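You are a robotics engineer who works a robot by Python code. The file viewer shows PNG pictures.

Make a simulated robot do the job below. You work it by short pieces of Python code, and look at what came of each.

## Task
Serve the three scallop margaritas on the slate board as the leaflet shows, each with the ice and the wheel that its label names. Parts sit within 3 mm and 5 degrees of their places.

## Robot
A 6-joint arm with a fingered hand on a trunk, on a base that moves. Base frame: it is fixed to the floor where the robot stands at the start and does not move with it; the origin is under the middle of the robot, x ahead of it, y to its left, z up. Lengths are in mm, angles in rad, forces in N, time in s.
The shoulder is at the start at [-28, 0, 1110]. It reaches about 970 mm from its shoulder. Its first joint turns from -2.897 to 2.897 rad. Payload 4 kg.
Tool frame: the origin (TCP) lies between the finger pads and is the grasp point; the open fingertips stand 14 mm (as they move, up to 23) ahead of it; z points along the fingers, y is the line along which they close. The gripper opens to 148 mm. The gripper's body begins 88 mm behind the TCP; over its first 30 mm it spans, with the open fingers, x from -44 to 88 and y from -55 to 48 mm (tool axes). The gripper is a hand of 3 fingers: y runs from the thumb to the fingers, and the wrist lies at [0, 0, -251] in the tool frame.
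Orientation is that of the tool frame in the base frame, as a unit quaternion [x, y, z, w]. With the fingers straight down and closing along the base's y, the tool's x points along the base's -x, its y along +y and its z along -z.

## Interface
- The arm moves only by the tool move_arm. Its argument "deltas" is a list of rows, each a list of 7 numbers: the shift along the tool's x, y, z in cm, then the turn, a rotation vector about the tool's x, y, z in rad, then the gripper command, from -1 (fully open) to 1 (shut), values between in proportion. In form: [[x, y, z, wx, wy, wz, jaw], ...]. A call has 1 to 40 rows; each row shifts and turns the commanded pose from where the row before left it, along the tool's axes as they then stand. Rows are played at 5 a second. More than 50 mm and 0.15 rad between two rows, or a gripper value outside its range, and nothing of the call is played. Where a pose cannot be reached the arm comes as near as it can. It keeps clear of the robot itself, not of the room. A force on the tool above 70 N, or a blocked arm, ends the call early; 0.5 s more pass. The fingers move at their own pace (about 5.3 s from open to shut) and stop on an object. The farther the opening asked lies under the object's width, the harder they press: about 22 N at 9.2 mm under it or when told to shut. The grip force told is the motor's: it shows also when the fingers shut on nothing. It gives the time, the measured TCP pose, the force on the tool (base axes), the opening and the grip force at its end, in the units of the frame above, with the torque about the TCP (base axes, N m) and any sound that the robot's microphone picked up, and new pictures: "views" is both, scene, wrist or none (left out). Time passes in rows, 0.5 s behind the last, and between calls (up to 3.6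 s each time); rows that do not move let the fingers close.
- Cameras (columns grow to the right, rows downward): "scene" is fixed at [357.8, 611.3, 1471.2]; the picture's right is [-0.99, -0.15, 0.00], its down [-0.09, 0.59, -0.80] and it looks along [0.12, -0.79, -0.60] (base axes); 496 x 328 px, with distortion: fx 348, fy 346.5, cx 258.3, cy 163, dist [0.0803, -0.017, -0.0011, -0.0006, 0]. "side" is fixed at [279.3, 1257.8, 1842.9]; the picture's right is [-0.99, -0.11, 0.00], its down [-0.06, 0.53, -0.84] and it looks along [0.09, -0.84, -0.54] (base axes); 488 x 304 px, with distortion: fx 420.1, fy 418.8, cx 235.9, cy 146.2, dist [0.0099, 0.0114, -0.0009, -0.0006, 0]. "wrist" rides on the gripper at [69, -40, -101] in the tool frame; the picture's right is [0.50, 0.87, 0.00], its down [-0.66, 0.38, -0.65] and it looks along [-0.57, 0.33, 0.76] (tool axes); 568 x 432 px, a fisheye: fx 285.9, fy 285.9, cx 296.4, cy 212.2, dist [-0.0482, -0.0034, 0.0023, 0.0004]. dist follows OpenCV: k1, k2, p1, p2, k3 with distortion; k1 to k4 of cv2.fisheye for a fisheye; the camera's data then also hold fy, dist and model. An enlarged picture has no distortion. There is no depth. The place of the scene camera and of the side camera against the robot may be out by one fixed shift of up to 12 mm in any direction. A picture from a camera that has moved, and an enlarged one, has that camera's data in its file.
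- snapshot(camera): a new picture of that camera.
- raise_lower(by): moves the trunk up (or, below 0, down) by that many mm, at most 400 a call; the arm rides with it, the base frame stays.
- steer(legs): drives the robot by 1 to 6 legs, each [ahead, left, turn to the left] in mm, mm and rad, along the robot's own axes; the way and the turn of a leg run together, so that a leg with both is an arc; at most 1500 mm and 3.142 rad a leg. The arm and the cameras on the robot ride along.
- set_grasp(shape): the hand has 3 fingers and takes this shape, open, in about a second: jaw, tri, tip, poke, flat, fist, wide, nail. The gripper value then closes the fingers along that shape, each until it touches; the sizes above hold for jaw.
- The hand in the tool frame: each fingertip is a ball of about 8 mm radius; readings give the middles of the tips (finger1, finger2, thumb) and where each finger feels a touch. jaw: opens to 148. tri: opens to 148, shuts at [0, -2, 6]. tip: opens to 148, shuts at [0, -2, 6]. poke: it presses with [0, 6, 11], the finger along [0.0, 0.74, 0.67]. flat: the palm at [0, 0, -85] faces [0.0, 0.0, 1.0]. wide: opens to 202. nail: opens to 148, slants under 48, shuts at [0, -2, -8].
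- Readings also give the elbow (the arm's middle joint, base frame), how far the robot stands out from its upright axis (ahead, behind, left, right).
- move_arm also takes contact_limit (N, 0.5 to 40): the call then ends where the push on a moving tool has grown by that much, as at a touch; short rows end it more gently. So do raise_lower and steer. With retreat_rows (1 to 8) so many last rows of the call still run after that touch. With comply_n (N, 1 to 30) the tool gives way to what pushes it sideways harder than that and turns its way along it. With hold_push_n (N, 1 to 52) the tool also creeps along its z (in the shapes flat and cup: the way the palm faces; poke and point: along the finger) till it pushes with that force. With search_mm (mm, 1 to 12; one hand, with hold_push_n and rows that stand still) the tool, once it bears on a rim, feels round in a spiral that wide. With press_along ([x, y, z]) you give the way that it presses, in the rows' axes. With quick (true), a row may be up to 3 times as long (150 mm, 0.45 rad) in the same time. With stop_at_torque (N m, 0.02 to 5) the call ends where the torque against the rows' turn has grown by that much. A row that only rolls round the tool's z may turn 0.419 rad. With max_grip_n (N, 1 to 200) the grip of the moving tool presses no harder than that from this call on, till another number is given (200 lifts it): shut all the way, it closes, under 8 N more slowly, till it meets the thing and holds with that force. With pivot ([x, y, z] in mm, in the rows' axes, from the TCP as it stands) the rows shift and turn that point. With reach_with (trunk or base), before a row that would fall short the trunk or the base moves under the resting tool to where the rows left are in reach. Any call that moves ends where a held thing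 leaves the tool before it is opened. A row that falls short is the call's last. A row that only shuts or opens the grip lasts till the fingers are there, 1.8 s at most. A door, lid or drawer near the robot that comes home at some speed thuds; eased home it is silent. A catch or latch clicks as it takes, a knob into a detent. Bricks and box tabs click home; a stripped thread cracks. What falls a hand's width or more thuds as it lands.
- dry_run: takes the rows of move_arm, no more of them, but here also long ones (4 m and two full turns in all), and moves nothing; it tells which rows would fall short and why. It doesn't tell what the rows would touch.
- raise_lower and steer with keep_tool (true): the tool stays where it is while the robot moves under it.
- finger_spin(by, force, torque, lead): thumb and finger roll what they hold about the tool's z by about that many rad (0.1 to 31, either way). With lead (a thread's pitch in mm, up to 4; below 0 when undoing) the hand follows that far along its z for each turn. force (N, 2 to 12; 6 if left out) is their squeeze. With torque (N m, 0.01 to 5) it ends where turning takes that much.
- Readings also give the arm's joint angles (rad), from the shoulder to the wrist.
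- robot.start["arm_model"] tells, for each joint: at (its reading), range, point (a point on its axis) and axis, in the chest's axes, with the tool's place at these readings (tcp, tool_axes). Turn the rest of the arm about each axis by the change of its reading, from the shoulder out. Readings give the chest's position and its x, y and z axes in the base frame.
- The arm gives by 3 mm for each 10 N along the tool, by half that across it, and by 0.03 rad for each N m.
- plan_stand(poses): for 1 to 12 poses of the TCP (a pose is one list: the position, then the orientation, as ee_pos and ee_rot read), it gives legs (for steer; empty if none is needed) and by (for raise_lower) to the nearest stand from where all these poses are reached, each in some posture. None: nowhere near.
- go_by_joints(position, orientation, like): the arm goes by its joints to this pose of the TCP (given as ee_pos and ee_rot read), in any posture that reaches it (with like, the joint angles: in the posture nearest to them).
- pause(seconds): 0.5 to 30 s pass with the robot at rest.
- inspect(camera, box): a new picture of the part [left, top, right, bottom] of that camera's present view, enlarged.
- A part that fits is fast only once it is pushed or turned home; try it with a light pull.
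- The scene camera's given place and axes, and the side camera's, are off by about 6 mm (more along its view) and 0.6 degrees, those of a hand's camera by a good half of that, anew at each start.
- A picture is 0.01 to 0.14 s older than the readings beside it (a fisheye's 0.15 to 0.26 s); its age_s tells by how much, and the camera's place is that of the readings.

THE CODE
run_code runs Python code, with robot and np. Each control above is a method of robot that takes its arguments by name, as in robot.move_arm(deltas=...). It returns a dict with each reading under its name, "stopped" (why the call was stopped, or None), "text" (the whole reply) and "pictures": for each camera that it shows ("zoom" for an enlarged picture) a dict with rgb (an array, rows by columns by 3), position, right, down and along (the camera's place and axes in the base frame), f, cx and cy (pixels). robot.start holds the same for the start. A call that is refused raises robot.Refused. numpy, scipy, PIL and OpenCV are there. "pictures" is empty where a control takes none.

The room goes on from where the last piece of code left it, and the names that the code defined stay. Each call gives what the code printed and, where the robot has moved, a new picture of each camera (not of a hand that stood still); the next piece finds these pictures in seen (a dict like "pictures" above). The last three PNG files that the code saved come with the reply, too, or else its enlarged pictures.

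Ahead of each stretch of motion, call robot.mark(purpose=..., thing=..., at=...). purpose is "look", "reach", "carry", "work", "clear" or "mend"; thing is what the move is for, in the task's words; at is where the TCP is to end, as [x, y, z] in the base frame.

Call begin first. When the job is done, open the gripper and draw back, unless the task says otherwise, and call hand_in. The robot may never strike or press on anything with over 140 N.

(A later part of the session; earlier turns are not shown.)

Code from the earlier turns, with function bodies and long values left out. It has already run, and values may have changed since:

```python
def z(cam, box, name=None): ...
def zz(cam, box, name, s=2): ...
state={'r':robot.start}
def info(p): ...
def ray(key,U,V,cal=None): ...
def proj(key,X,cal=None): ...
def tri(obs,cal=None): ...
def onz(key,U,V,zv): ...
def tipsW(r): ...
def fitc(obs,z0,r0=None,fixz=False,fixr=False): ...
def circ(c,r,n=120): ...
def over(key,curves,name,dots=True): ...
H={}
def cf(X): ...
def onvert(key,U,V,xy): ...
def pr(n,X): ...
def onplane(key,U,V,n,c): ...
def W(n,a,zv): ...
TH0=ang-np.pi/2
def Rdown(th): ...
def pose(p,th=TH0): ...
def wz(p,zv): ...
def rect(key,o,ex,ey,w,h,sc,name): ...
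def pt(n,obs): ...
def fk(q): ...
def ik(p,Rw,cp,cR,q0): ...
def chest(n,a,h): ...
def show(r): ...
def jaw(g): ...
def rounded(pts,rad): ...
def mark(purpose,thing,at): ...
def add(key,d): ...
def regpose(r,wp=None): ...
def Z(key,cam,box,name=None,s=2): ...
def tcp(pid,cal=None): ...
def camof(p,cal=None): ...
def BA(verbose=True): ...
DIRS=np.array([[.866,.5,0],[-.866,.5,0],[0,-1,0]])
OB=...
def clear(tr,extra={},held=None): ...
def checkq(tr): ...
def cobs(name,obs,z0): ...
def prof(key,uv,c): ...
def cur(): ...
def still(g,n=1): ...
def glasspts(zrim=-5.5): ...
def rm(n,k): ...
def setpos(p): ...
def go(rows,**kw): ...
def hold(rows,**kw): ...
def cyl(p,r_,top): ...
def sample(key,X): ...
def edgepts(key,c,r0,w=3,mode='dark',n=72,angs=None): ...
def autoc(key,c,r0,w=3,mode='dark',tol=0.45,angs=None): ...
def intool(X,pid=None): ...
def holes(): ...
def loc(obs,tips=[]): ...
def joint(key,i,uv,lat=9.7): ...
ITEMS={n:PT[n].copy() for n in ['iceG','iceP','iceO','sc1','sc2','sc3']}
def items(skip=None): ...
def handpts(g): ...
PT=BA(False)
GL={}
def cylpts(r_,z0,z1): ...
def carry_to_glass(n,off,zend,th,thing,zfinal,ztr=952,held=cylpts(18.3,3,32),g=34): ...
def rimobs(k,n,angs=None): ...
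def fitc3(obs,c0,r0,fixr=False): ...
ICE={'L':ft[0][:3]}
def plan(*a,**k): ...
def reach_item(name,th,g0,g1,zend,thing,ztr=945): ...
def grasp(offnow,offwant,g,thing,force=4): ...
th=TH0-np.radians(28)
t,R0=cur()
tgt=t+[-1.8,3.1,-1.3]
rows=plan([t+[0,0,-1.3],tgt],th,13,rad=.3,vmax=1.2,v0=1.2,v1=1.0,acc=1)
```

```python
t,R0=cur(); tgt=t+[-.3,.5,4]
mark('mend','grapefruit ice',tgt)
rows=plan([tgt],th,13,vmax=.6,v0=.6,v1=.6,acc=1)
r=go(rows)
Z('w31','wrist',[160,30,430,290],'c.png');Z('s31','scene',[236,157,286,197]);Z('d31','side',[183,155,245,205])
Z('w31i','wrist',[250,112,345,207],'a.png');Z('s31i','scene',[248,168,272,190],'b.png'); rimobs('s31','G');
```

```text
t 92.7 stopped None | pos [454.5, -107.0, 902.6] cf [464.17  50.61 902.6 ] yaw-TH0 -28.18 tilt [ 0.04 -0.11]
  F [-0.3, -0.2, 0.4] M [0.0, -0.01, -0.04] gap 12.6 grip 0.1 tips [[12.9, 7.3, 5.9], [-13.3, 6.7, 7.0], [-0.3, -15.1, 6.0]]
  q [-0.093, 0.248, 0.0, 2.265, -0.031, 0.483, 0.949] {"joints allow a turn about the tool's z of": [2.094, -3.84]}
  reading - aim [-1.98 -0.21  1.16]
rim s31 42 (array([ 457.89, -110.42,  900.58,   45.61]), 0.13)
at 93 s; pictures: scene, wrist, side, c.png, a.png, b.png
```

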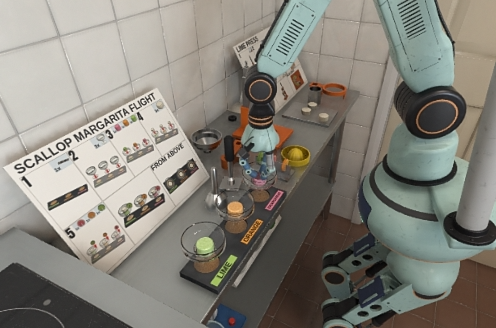

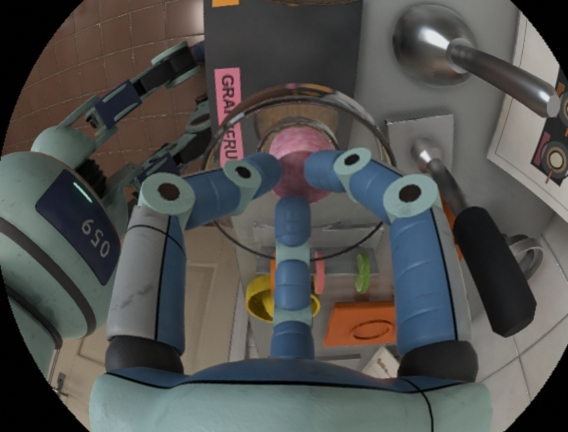

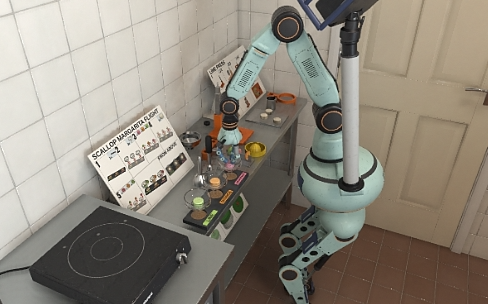

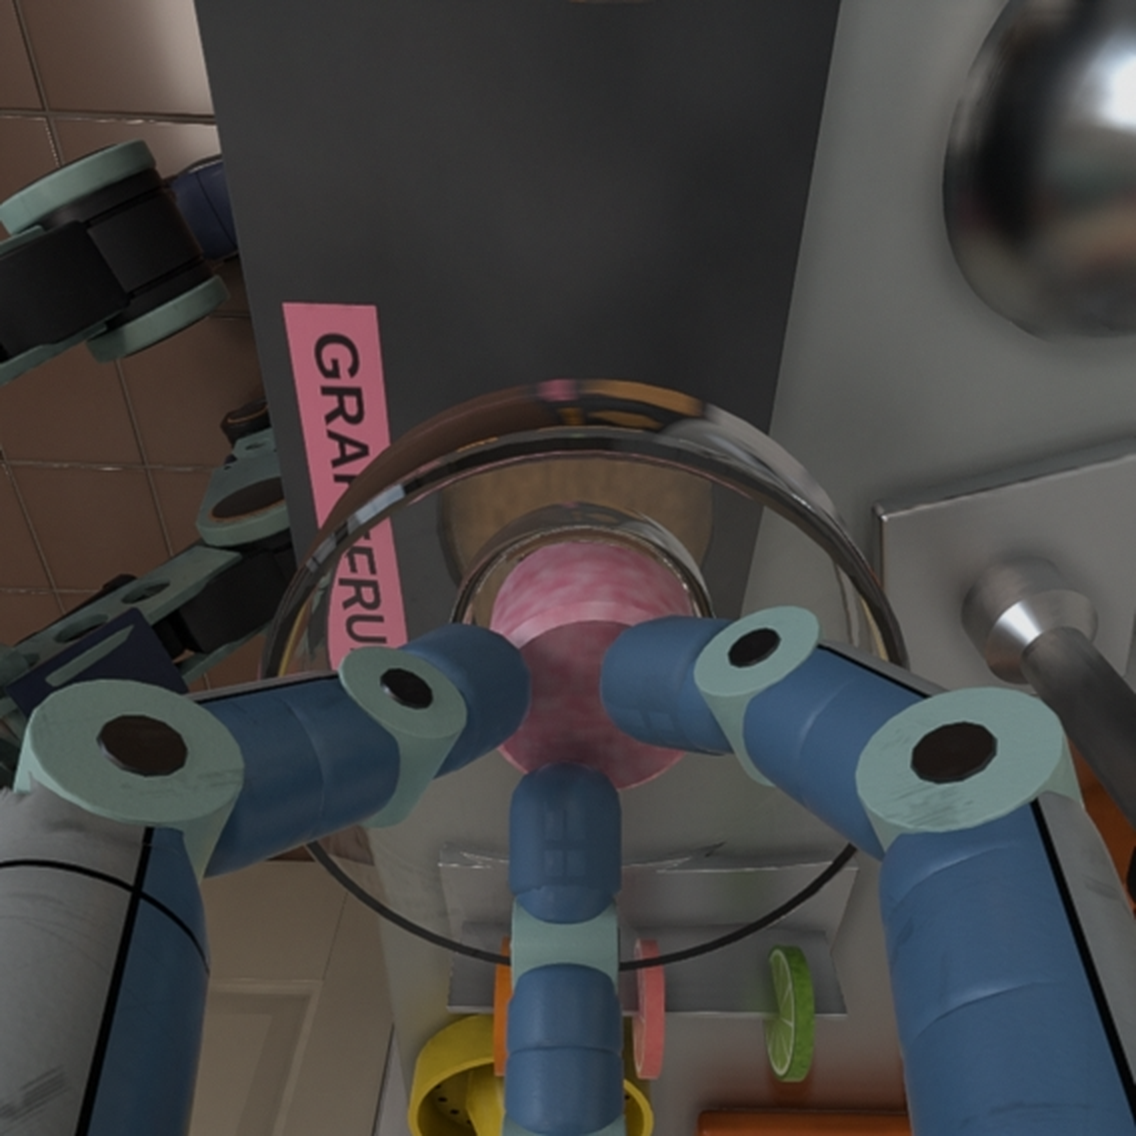

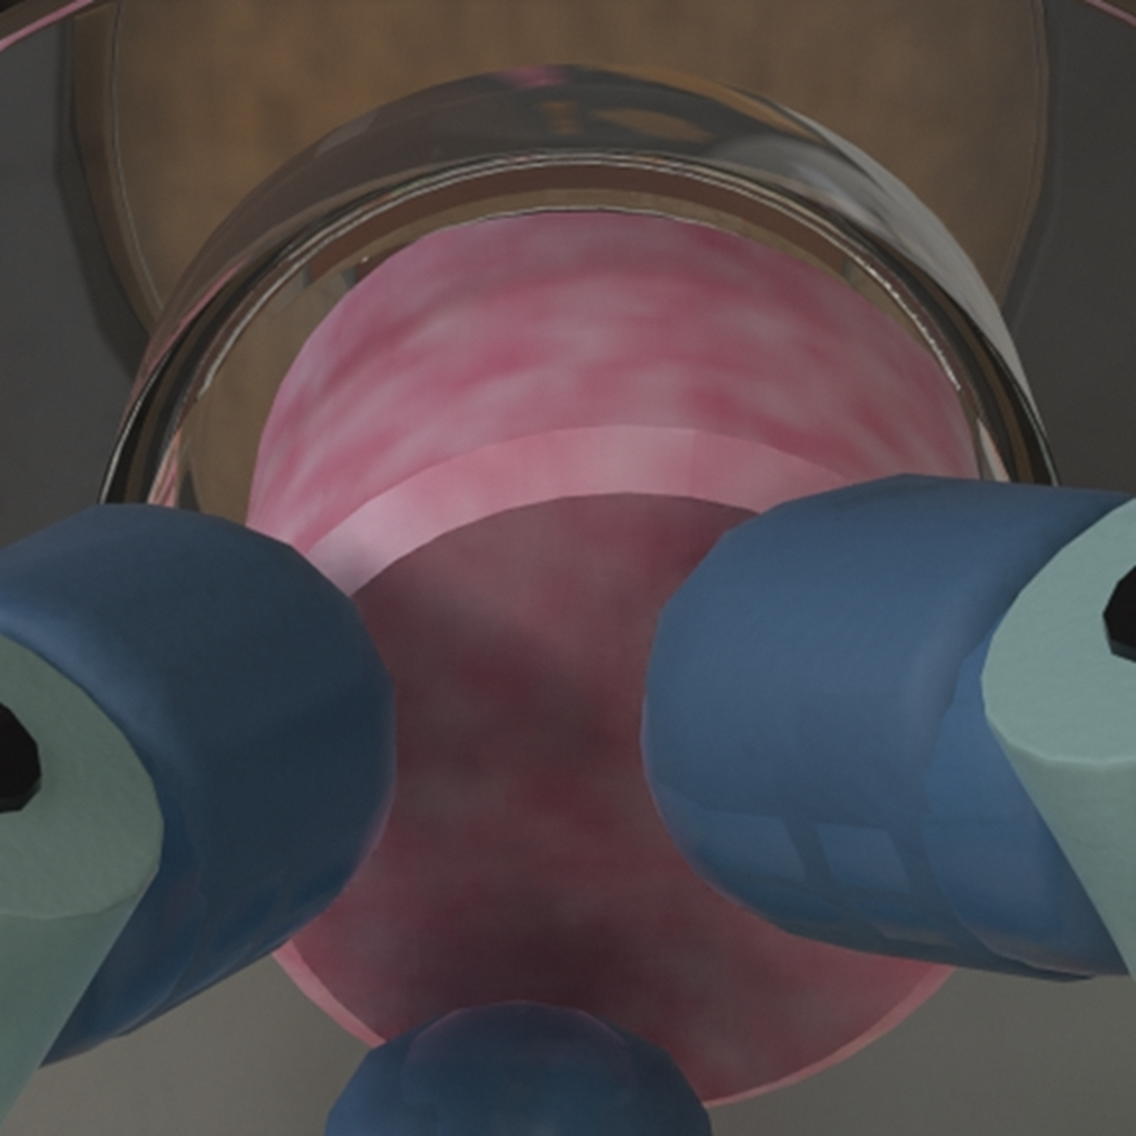

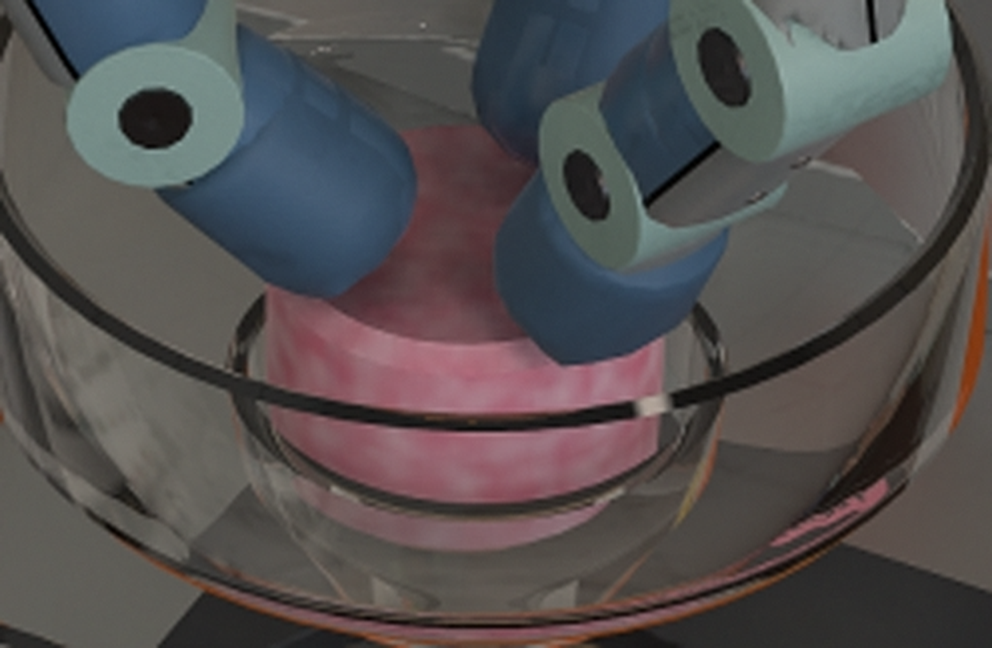

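```python
loc([('w31','G3',(282,302)),('w31','G4',(375,305)),('w31','fin_end',(448,1008))])
o={k:autoc(k,GL['G'],45.35) for k in ['w31','s31','d31']}; f=fitc(o,900.6); print('rim',f); GL['G']=wz(f[0],900.58)
def handpts(g):
    rho=8+g/2; L=[]
    for i,d in enumerate(DIRS):
        sl=np.radians(np.interp(g,[0,33,90,114,148],[50,47,35,20,-10]) if i<2 else np.interp(g,[0,33,90,114,148],[27,25,8,5,-10]))
        k=(rho+21.5*np.sin(sl),6-21.5*np.cos(sl))
        ch=[(37,-85,12),(np.interp(g,[0,33,51,90,148],[42,53,58,67,68]),np.interp(g,[0,51,148],[-37,-43,-48]),12),(k[0],k[1],9.3),(rho,6,8.4)]
        for a,b in zip(ch[:-1],ch[1:]):
            for t in np.linspace(0,1,8):
                v=np.array(a)*(1-t)+np.array(b)*t; L.append([*(d[:2]*v[0]),v[1],v[2]])
        for zv in (-108,-125): L.append([*(d[:2]*35),zv,21])
    for zv in range(-134,-300,-20): L.append([0,0,zv,45 if zv>-230 else 50])
    L.append([76,-44,-112,24]); return np.array(L)
def wallclear(tr,n):
    b=1e9
    for p,Rn,g in tr:
        hp=handpts(g); X=p+Rn.apply(hp[:,:3]); dr=np.abs(np.linalg.norm(X[:,:2]-GL[n][:2],axis=1)-45.35)-1.1; dz=np.maximum(X[:,2]-901.1,0); b=min(b,(np.hypot(np.maximum(dr,0),dz)-hp[:,3]).min())
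    return round(float(b),1)
th2=TH0-np.radians(78); u=np.array([np.cos(np.radians(-58)),np.sin(np.radians(-58)),0])
tgt=wz(GL['G']+32*u,889.3)-Rdown(th2).apply([0,-33.2,0]); p0=cur()[0]
rows=plan([wz(p0,924),wz(tgt,924),tgt],th2,13,50,rad=[0,8,8,0],vmax=12,v0=5,v1=3,acc=3,turn=(0.7,1.9),grip=(0.5,1.7))
sv=OB.pop('glassG'); print(len(rows),clear(state['traj'][2:],{'ice':cyl([459.1,-112.8,0],18.3,883.8)}),wallclear(state['traj'],'G')); OB['glassG']=sv; checkq(state['traj'])
pr('lever',onvert('s_mid',706,508,onz('s_mid',718,783,808)))
print(tri([('s_mid',706,510),('d_mid',683,492),('w1_full',680,742)]))
```

```text
loc [ 456.3  -107.36  901.51] d [ 1.8  -0.36 -1.09] [-0.   -0.01 -0.  ] res [ 0.52  0.42 -0.31 -0.39 -0.07 -0.07]
rim (array([ 457.97, -111.23,  899.99,   45.61]), 0.25)
14 {'ice': 2.8, 'lever': 5.7, 'wO': 44.8, 'wP': 46.4, 'wG': 55.5} 3.7
qmin [-0.09  0.2   0.    2.21 -0.03  0.47  0.94] qmax [0.08 0.3  0.   2.26 0.03 0.56 1.6 ] maxstep [0.03 0.03 0.   0.01 0.01 0.03 0.1 ]
lever        [ 549.6  -163.34  969.64]  counter frame [572.62  29.19 969.64]
(array([ 548.71, -164.32,  965.62]), array([2.43, 1.39, 3.79]))
at 93 s; pictures: none, as the robot has not moved
```

```python
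GL['G']=np.array([457.9,-110.6,900.58]); OB['lever']=(572.5,28.5,13,971)
sv=OB.pop('glassG')
for ud in (-58,-66,-72):
  for dth in (62,68,74,80):
    th2=TH0-np.radians(dth); u=np.array([np.cos(np.radians(ud)),np.sin(np.radians(ud)),0])
    tgt=wz(GL['G']+32*u,889.3)-Rdown(th2).apply([0,-33.2,0])
    rows=plan([wz(p0,924),wz(tgt,924),tgt],th2,13,50,rad=[0,8,8,0],vmax=12,v0=5,v1=3,acc=3,turn=(0.3,1.7),grip=(0.5,1.7))
    print(ud,dth,len(rows),clear(state['traj'][2:],{'ice':cyl([459.1,-112.8,0],18.3,883.8)}),wallclear(state['traj'],'G'))
OB['glassG']=sv
```

```text
-58 62 12 {'lever': -0.3, 'ice': 2.2, 'wP': 40.7, 'wO': 46.5, 'wG': 54.2} 3.7
-58 68 13 {'ice': 2.2, 'lever': 5.4, 'wP': 42.4, 'wO': 45.0, 'wG': 58.0} 3.7
-58 74 13 {'ice': 2.3, 'lever': 10.3, 'wO': 44.8, 'wP': 44.9, 'wG': 58.6} 3.7
-58 80 14 {'ice': 2.3, 'lever': 8.4, 'wO': 45.6, 'wP': 48.1, 'wG': 54.8} 3.7
-66 62 12 {'ice': 2.1, 'lever': 2.2, 'wP': 38.5, 'wO': 43.3, 'wG': 53.4} 3.7
-66 68 13 {'ice': 2.2, 'lever': 8.2, 'wP': 40.3, 'wO': 42.0, 'wG': 57.3} 3.7
-66 74 13 {'ice': 2.2, 'lever': 10.9, 'wO': 41.8, 'wP': 42.8, 'wG': 55.5} 3.7
-66 80 14 {'ice': 2.2, 'lever': 7.7, 'wO': 42.7, 'wP': 46.0, 'wG': 51.9} 3.7
-72 62 12 {'ice': 2.1, 'lever': 4.2, 'wP': 37.1, 'wO': 41.1, 'wG': 53.3} 3.7
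-72 68 13 {'ice': 2.1, 'lever': 9.6, 'wP': 39.0, 'wO': 39.9, 'wG': 57.3} 3.7
-72 74 13 {'ice': 2.2, 'lever': 10.5, 'wO': 39.8, 'wP': 41.7, 'wG': 53.6} 3.7
-72 80 14 {'ice': 2.2, 'lever': 7.5, 'wO': 40.7, 'wP': 45.0, 'wG': 50.1} 3.7
at 93 s; pictures: none, as the robot has not moved
```

```python
th2=TH0-np.radians(74); u=np.array([np.cos(np.radians(-61)),np.sin(np.radians(-61)),0])
tgt=wz(GL['G']+32.3*u,889.5)-Rdown(th2).apply([0,-33.2,0])
rows=plan([wz(p0,925),wz(tgt,925),tgt],th2,13,50,rad=[0,8,8,0],vmax=10,v0=5,v1=2.5,acc=2,turn=(0.3,1.7),grip=(0.0,1.2))
sv=OB.pop('glassG'); print(len(rows),clear(state['traj'][2:],{'ice':cyl([459.1,-112.8,0],18.3,883.8)}),wallclear(state['traj'],'G')); OB['glassG']=sv
mark('mend','grapefruit ice',tgt)
r=go(rows)
Z('w32','wrist',[90,20,350,280],'a.png');Z('s32','scene',[236,157,286,197],'b.png');Z('d32','side',[205,125,260,175],'c.png'); rimobs('s32','G');
print(proj('w32',[PT[n] for n in ['G1','G2','G3','G4']]))
```

```text
15 {'ice': 2.6, 'lever': 8.8, 'wO': 43.7, 'wP': 43.9, 'ram': 55.8} 3.4
t 96.2 stopped None | pos [472.0, -170.8, 890.3] cf [501.94  -3.71 890.3 ] yaw-TH0 -74.20 tilt [ 0.23 -0.12]
  F [-0.2, 0.2, -1.0] M [0.02, -0.03, -0.01] gap 50.0 grip 0.1 tips [[27.9, 16.2, 5.9], [-27.8, 16.0, 6.3], [0.0, -32.7, 5.2]]
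  q [0.082, 0.3, 0.0, 2.222, 0.021, 0.469, 1.529] {"joints allow a turn about the tool's z of": [1.396, -4.538]}
  reading - aim [0.45 1.19 0.8 ]
rim s32 60 (array([ 457.9 , -110.06,  900.58,   45.32]), 0.2)
[[731.12 813.45]
 [696.76 848.68]
 [383.   638.36]
 [410.01 585.77]]
at 96 s; pictures: scene, wrist, side, a.png, b.png, c.png
```

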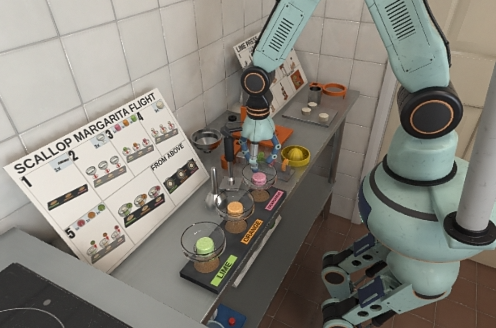

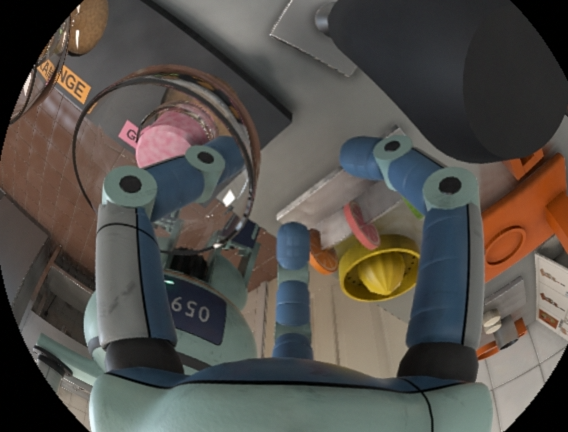

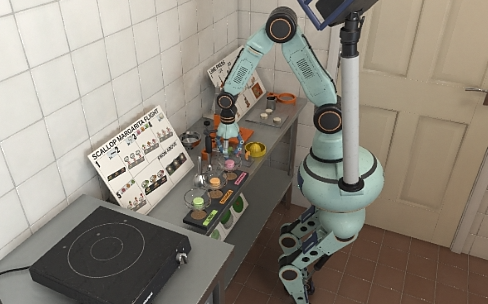

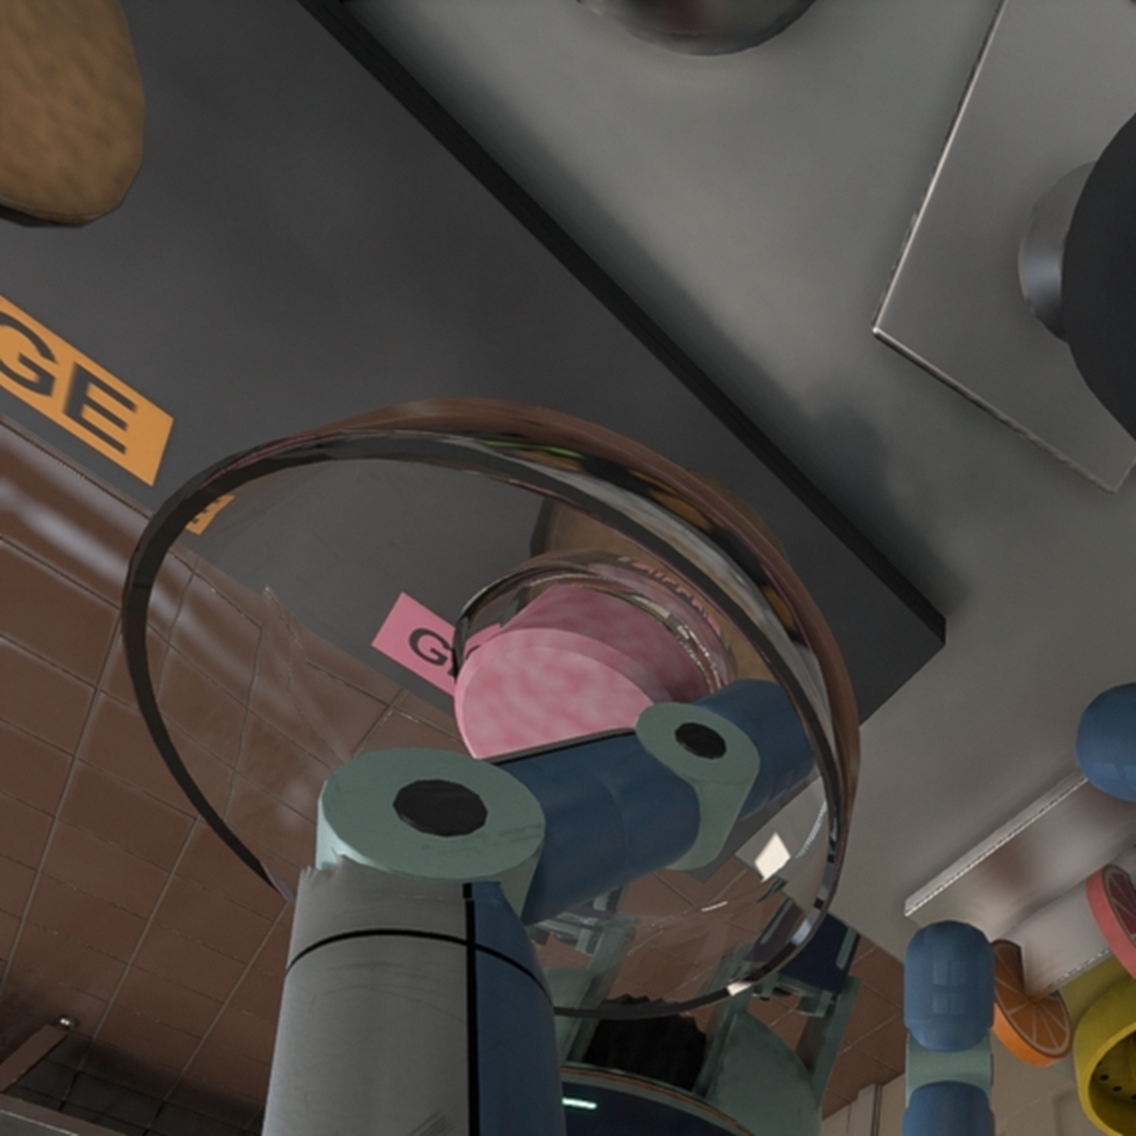

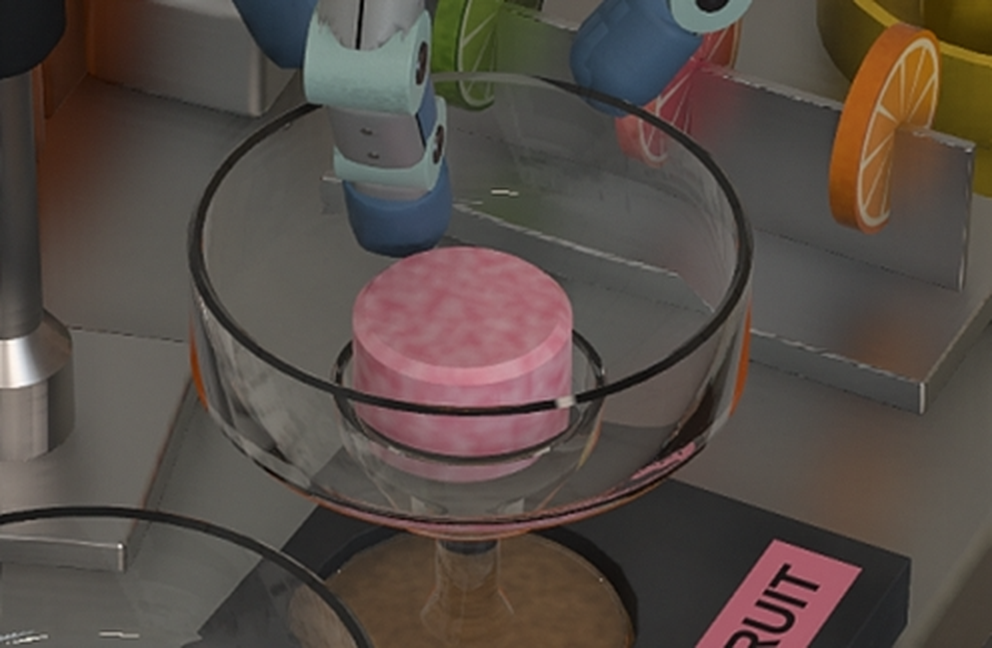

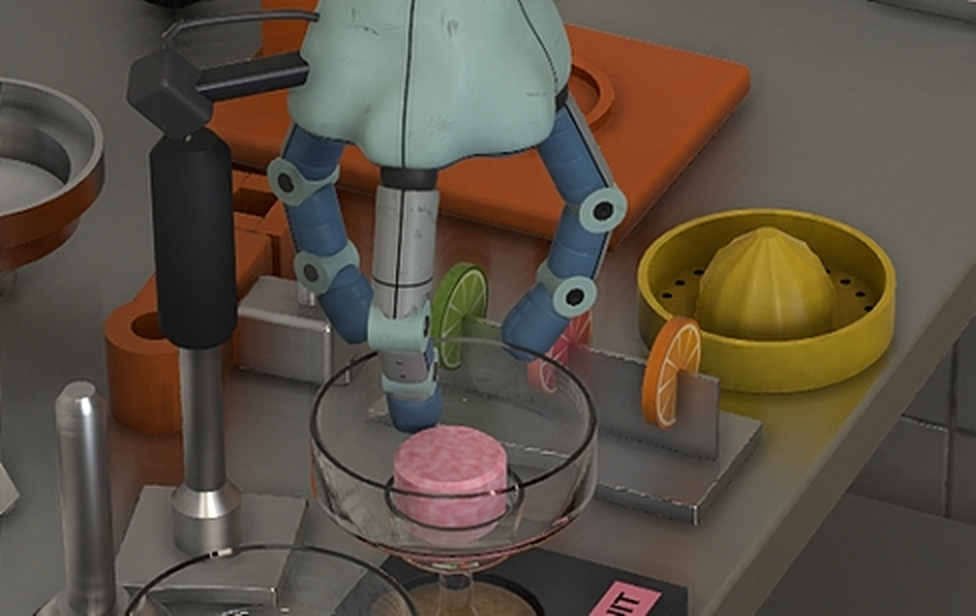

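```python
GL['G']=np.array([457.9,-110.3,900.58])
loc([rimobs('w32','G'),('w32','O1',(174,418)),('w32','O2',(153,486)),('w32','rackA',(907,913))])
t,Rt=tcp(state['r']['t']); tip=t+Rt@[-.2,-33.2,5.8]; print(tip,np.linalg.norm((tip-GL['G'])[:2]),proj('s32',tip))
want=np.array([457.6,-109.9,0])+u*25.9; d=wz(want-tip,-0.6); print(d)
rows=plan([t+d],th2,50,vmax=2.5,v0=2.5,v1=.8,acc=.5)
mark('mend','grapefruit ice',t+d)
r=go(rows+still(50,2))
Z('w33','wrist',[90,20,350,280],'a.png');Z('s33','scene',[236,157,286,197],'b.png');Z('w33i','wrist',[125,90,225,190],'c.png'); rimobs('s33','G');
```

```text
rim w32 40 (array([ 457.39, -111.02,  900.58,   45.5 ]), 0.16)
loc [ 471.96 -171.78  889.65] d [-0.04 -0.98 -0.65] [-0.19  0.02  0.06] res [-1.5  -0.81  0.03  0.41  0.41 -0.1   1.11  0.57]
[ 473.87 -138.67  883.68] 32.55159832130573 [[400.52 207.84]]
[-3.71  6.11 -0.6 ]
t 97.6 stopped None | pos [468.3, -165.1, 890.5] cf [496.55   0.43 890.5 ] yaw-TH0 -74.20 tilt [ 0.23 -0.12]
  F [-0.2, -0.4, -0.5] M [0.0, 0.0, 0.0] gap 50.0 grip 0.1 tips [[27.9, 16.2, 5.9], [-27.8, 16.0, 6.3], [0.0, -32.7, 5.2]]
  q [0.066, 0.295, 0.0, 2.234, 0.016, 0.461, 1.55] {'mean force': [0.44, 0.1, -0.27], "joints allow a turn about the tool's z of": [1.396, -4.538]}
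  reading - aim [0.05 0.57 1.45]
rim s33 59 (array([ 457.87, -110.1 ,  900.58,   45.35]), 0.19)
at 98 s; pictures: scene, wrist, side, a.png, b.png, c.png
```

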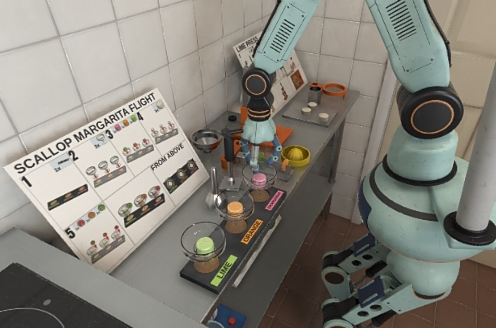

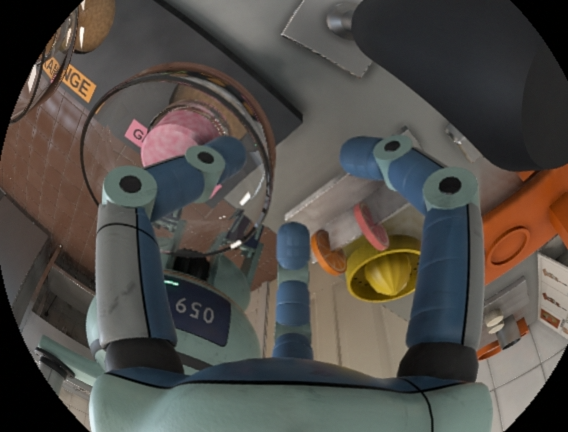

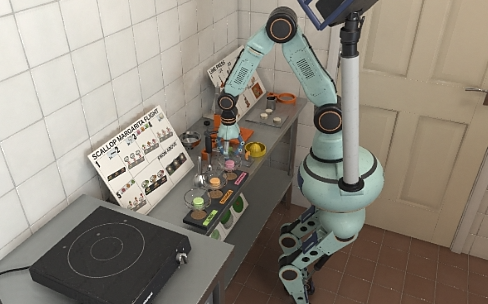

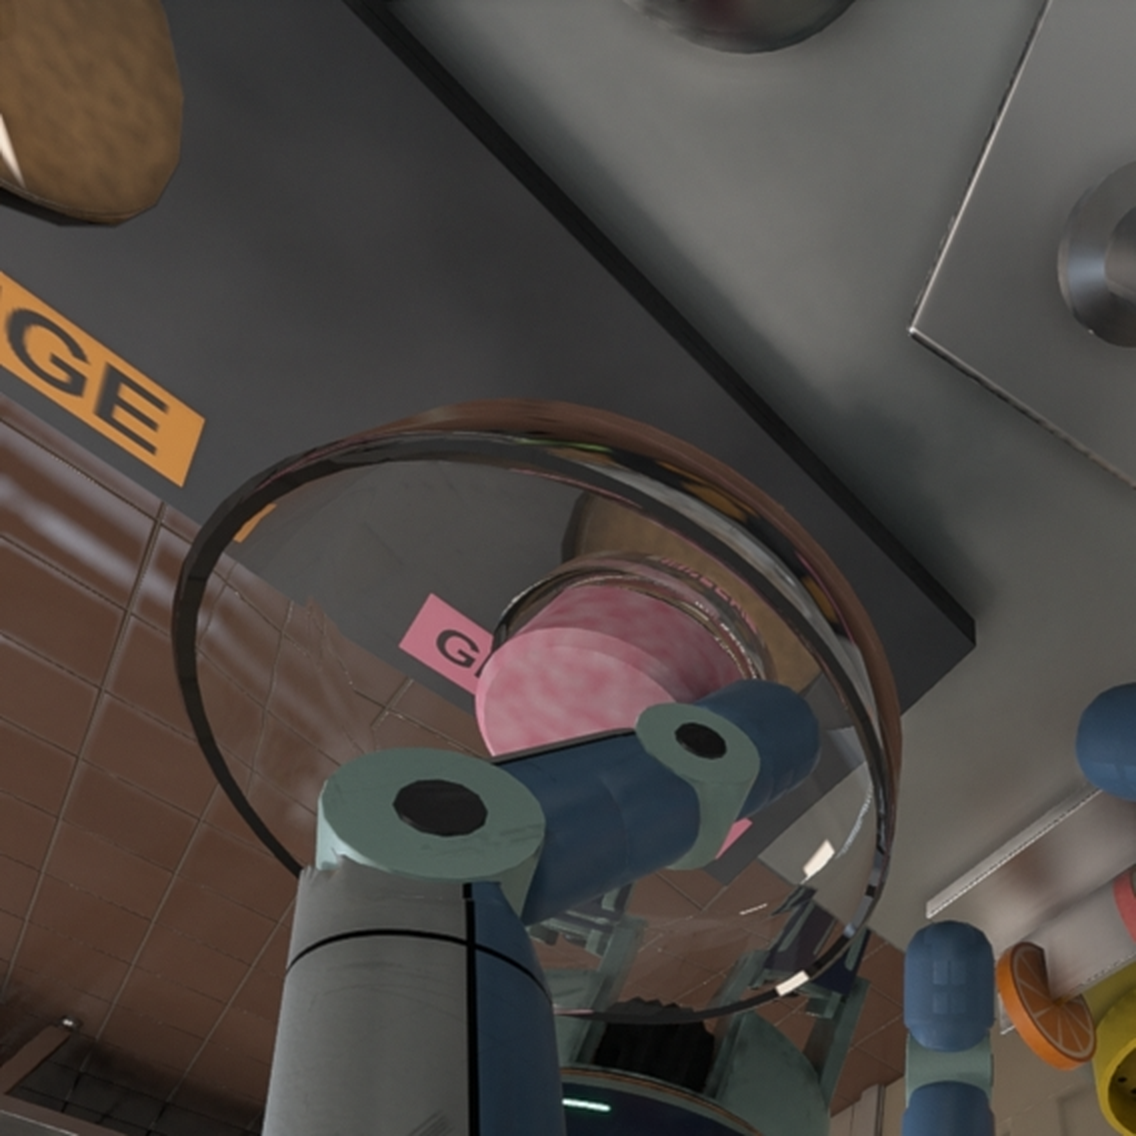

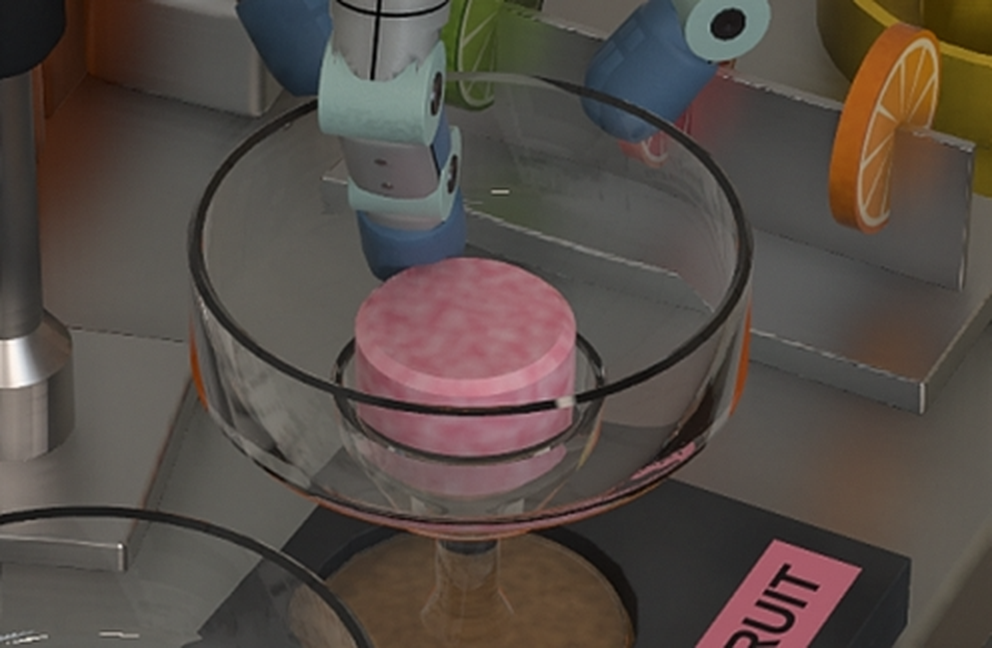

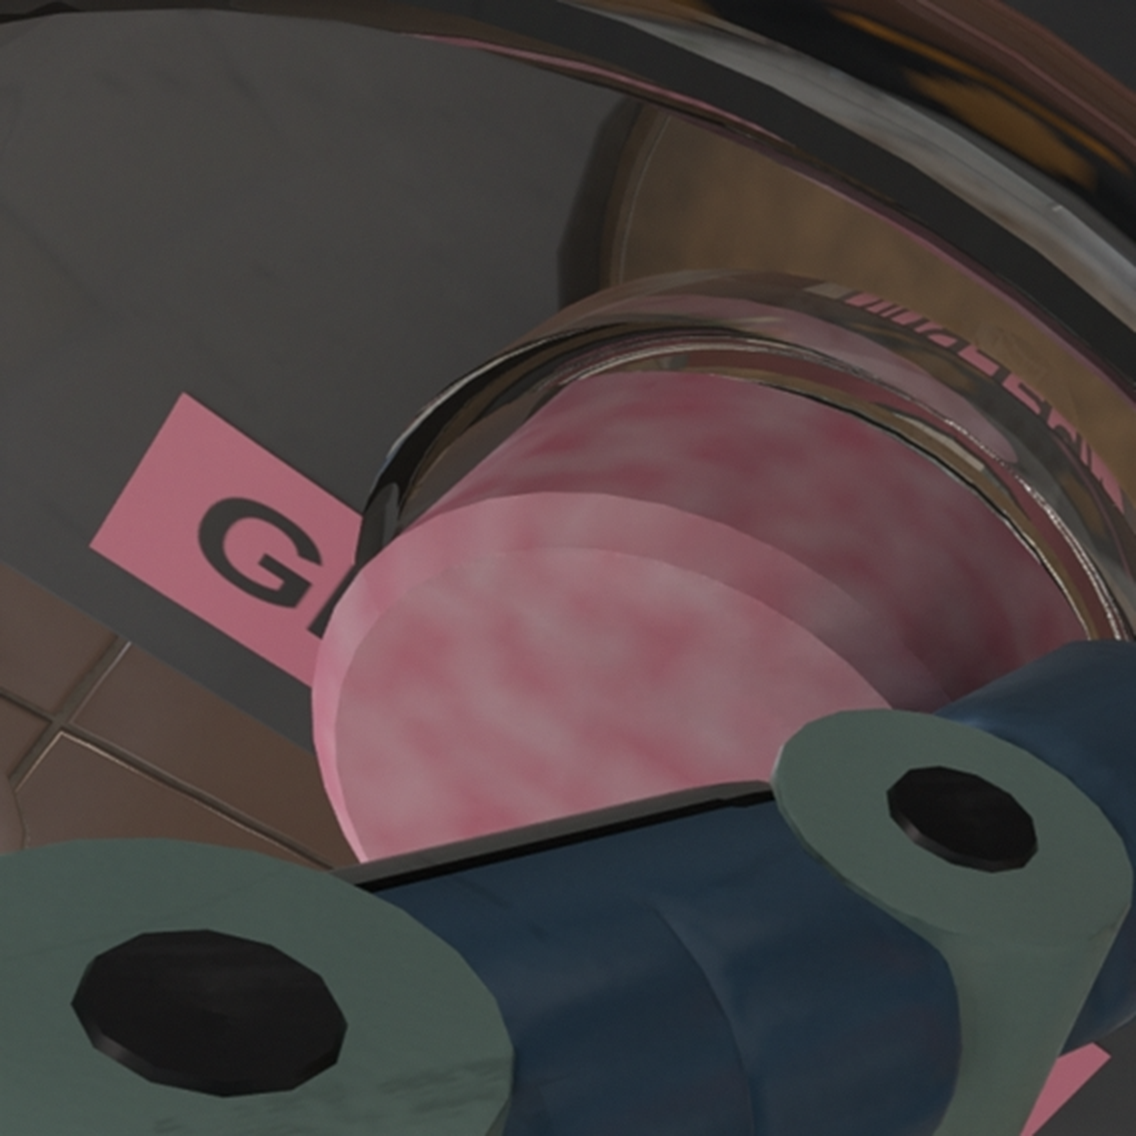

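```python
loc([rimobs('w33','G'),('w33','O1',(205,419)),('w33','O2',(183,488)),('w33','rackA',(928,916))])
top={'w33i':[(336,730),(365,628),(440,570),(560,547),(700,573),(810,635),(880,700),(365,850)],'s33':[(367,318),(393,278),(467,257),(540,277),(565,318),(540,359),(465,379),(393,360)]}
ft=fitc(top,884);print(ft,fitc3(top,ft[0],16.55),GL['G'],H['G']); ICE['G']=ft[0][:3]
# scallop shape
sc2top={'w23s':[(290,543),(335,380),(475,321),(650,340),(762,425),(875,595),(916,765),(865,895),(745,987),(600,969),(455,891),(340,748)],'s_ice':[(489,415),(520,385),(605,370),(690,395),(720,432),(690,463),(615,477),(525,458)]}
f=fitc(sc2top,830); print(f)
print(fitc({'s_ice':[(515,555),(560,571),(640,572),(685,556)]},813,16,fixz=True,fixr=True))
for zv in (818,821,824): print(zv,[round(float(np.linalg.norm((onz('w23s',*uv,zv)-f[0][:3])[:2])),1) for uv in [(630,280),(810,372),(942,548),(970,720)]])
```

```text
rim w33 40 (array([ 456.82, -110.74,  900.58,   45.8 ]), 0.2)
loc [ 468.91 -165.71  888.59] d [ 0.61 -0.61 -1.91] [-0.18  0.    0.05] res [-1.9  -0.46  0.24  0.55  0.29 -0.33  1.    0.13]
(array([ 458.32, -109.24,  884.55,   16.41]), 0.12) (array([ 458.33, -109.19,  884.58,   16.36]), array([0.46, 0.46]), 0.1) [ 457.9  -110.3   900.58] [ 457.21 -109.47  819.11]
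(array([ 345.89, -628.43,  830.03,   18.04]), 0.33)
(array([ 345.62, -625.67,  813.  ,   16.  ]), 0.2)
818 [19.2, 19.2, 19.6, 19.3]
821 [19.5, 20.0, 20.4, 19.9]
824 [19.9, 20.7, 21.3, 20.5]
at 98 s; pictures: none, as the robot has not moved
```

```python
th=TH0-np.radians(82); ITEMS['sc2']=np.array([346.0,-628.4,830.1])
p0=cur()[0]; tgt=wz(ITEMS['sc2'],848)
rows=plan([wz(p0+3*u,900),wz(p0+3*u,942),wz(tgt,915),tgt],th,50,53,rad=[0,4,16,45,0],vmax=44,v0=5,acc=7,v1=4,turn=(2.2,3),grip=(2.2,2.8))
sv=OB.pop('glassG'); c=clear(state['traj'],items('sc2')); print(len(rows),c,wallclear(state['traj'],'G')); OB['glassG']=sv; checkq(state['traj'])
print(clear([(wz(tgt,832.5),Rdown(th),53)],items('sc2')))
assert min(c.values())>4
mark('reach','first scallop',wz(tgt,832.5))
r=go(rows)
Z('w34','wrist',[215,85,375,245],'a.png');Z('s34','scene',[290,88,325,122],'b.png');
```

```text
19 {'sc1': 17.1, 'lever': 19.7, 'sc3': 34.3, 'wO': 50.3, 'wP': 51.0} 7.3
qmin [0.07 0.18 0.   1.61 0.02 0.49 0.55] qmax [1.08 0.75 0.   2.22 0.2  0.81 1.54] maxstep [0.11 0.06 0.   0.1  0.03 0.06 0.13]
{'sc1': 13.8, 'sc3': 30.7, 'leaf2': 67.9, 'cup': 71.8, 'colbase': 120.0}
t 101.8 stopped None | pos [341.5, -628.8, 848.6] cf [ 531.56 -479.02  848.6 ] yaw-TH0 -82.12 tilt [-0.1   0.13]
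  F [0.0, 0.0, -0.2] M [0.01, 0.0, 0.02] gap 52.4 grip 0.0 tips [[29.9, 17.6, 6.4], [-29.9, 17.3, 5.9], [-0.3, -33.1, 5.6]]
  q [1.086, 0.754, 0.0, 1.607, 0.194, 0.724, 0.545] {"joints allow a turn about the tool's z of": [2.443, -3.491]}
  reading - aim [-4.5 -0.4  0.6]
at 102 s; pictures: scene, wrist, side, a.png, b.png
```

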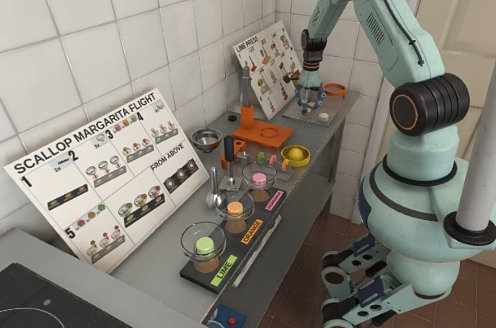

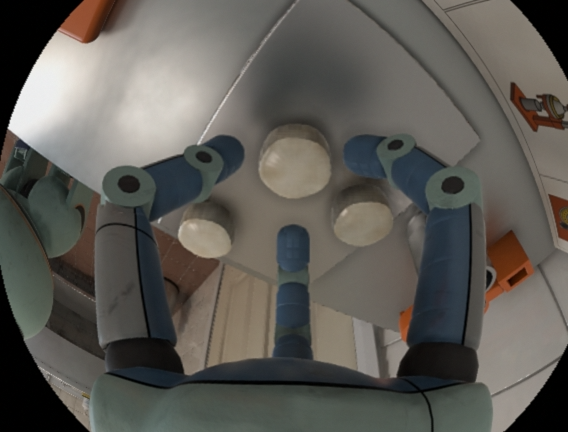

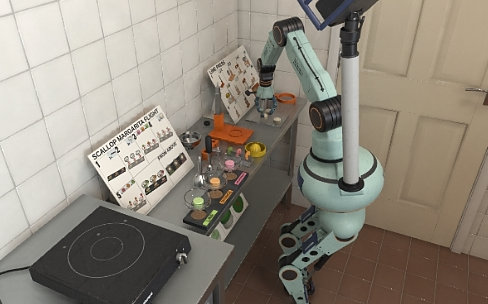

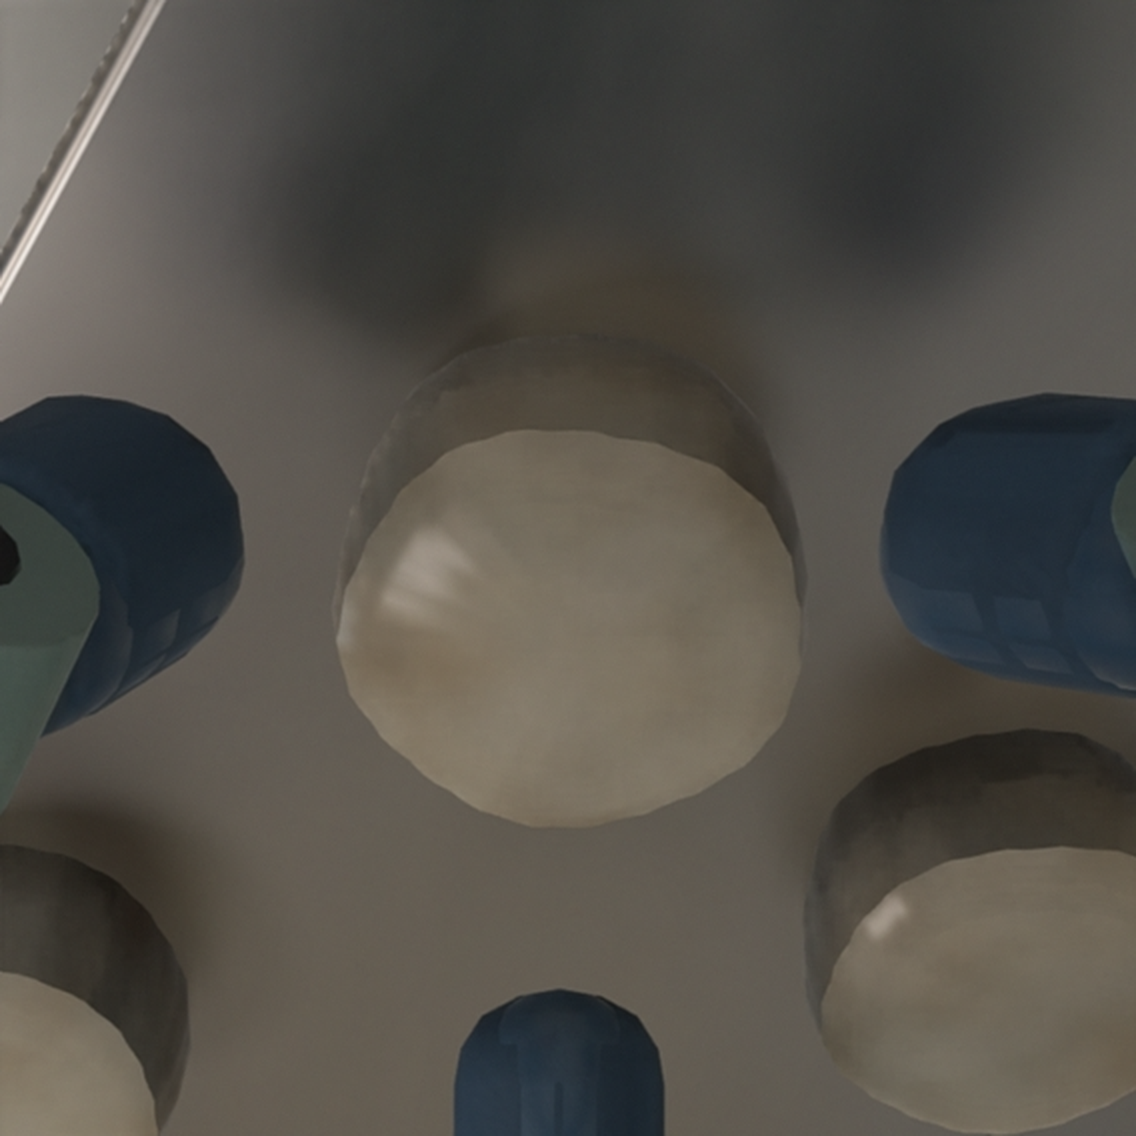

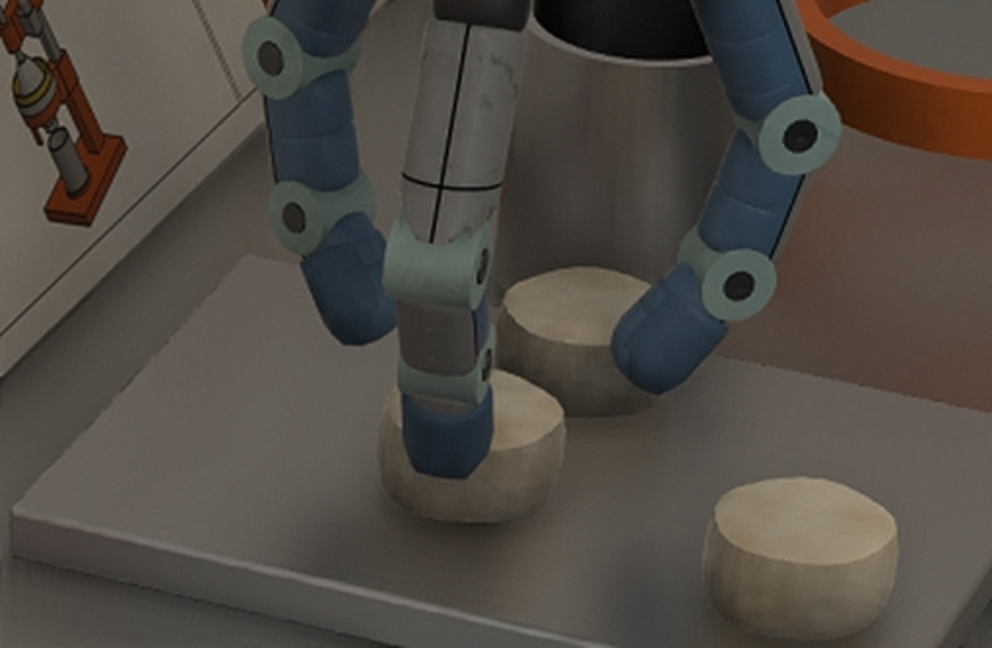

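```python
def scfit(k,c,zv):
    pts=autoc(k,wz(c,zv),18.0,w=3,mode='edge',tol=.8); return pts
pts=[(337,635),(365,545),(440,457),(530,430),(660,443),(745,490),(793,575),(801,660),(750,762),(660,808),(560,828),(470,805),(385,742)]
f=fitc({'w34':pts},830,18.04,fixr=True); print(f,intool(f[0])); f2=fitc({'w34':pts},830.1,fixz=True); print(f2,intool(f2[0]))
o_=(intool(f[0])+intool(f2[0]))/2
r=grasp(o_,[-1.0,1.0,1.5],53,'first scallop')
Z('w35','wrist',[215,85,375,245],'a.png');Z('s35','scene',[290,88,325,122],'b.png');
```

```text
(array([ 347.34, -629.04,  830.06,   18.04]), 0.22) [ 1.48  0.39 17.94]
(array([ 347.36, -629.03,  830.1 ,   18.03]), 0.22) [ 1.5   0.37 17.9 ]
t 104.5 stopped None | pos [344.1, -629.7, 831.2] cf [ 534.31 -479.    831.2 ] yaw-TH0 -82.12 tilt [-0.1   0.13]
  F [1.1, 0.4, -0.6] M [0.03, -0.03, 0.0] gap 34.0 grip 3.0 tips [[22.0, 13.3, 5.7], [-22.4, 12.8, 6.7], [-0.2, -22.6, 6.4]]
  q [1.077, 0.787, 0.0, 1.597, 0.199, 0.698, 0.545] {'mean force': [0.15, -0.1, 0.04], 'touch': [[15.9, 10.9, 5.4], [-15.9, 12.4, 6.3], [0.6, -16.8, 5.6]], "joints allow a turn about the tool's z of": [2.443, -3.491]}
  reading - aim [-4.46 -1.41 -0.38]
at 105 s; pictures: scene, wrist, side, a.png, b.png
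```

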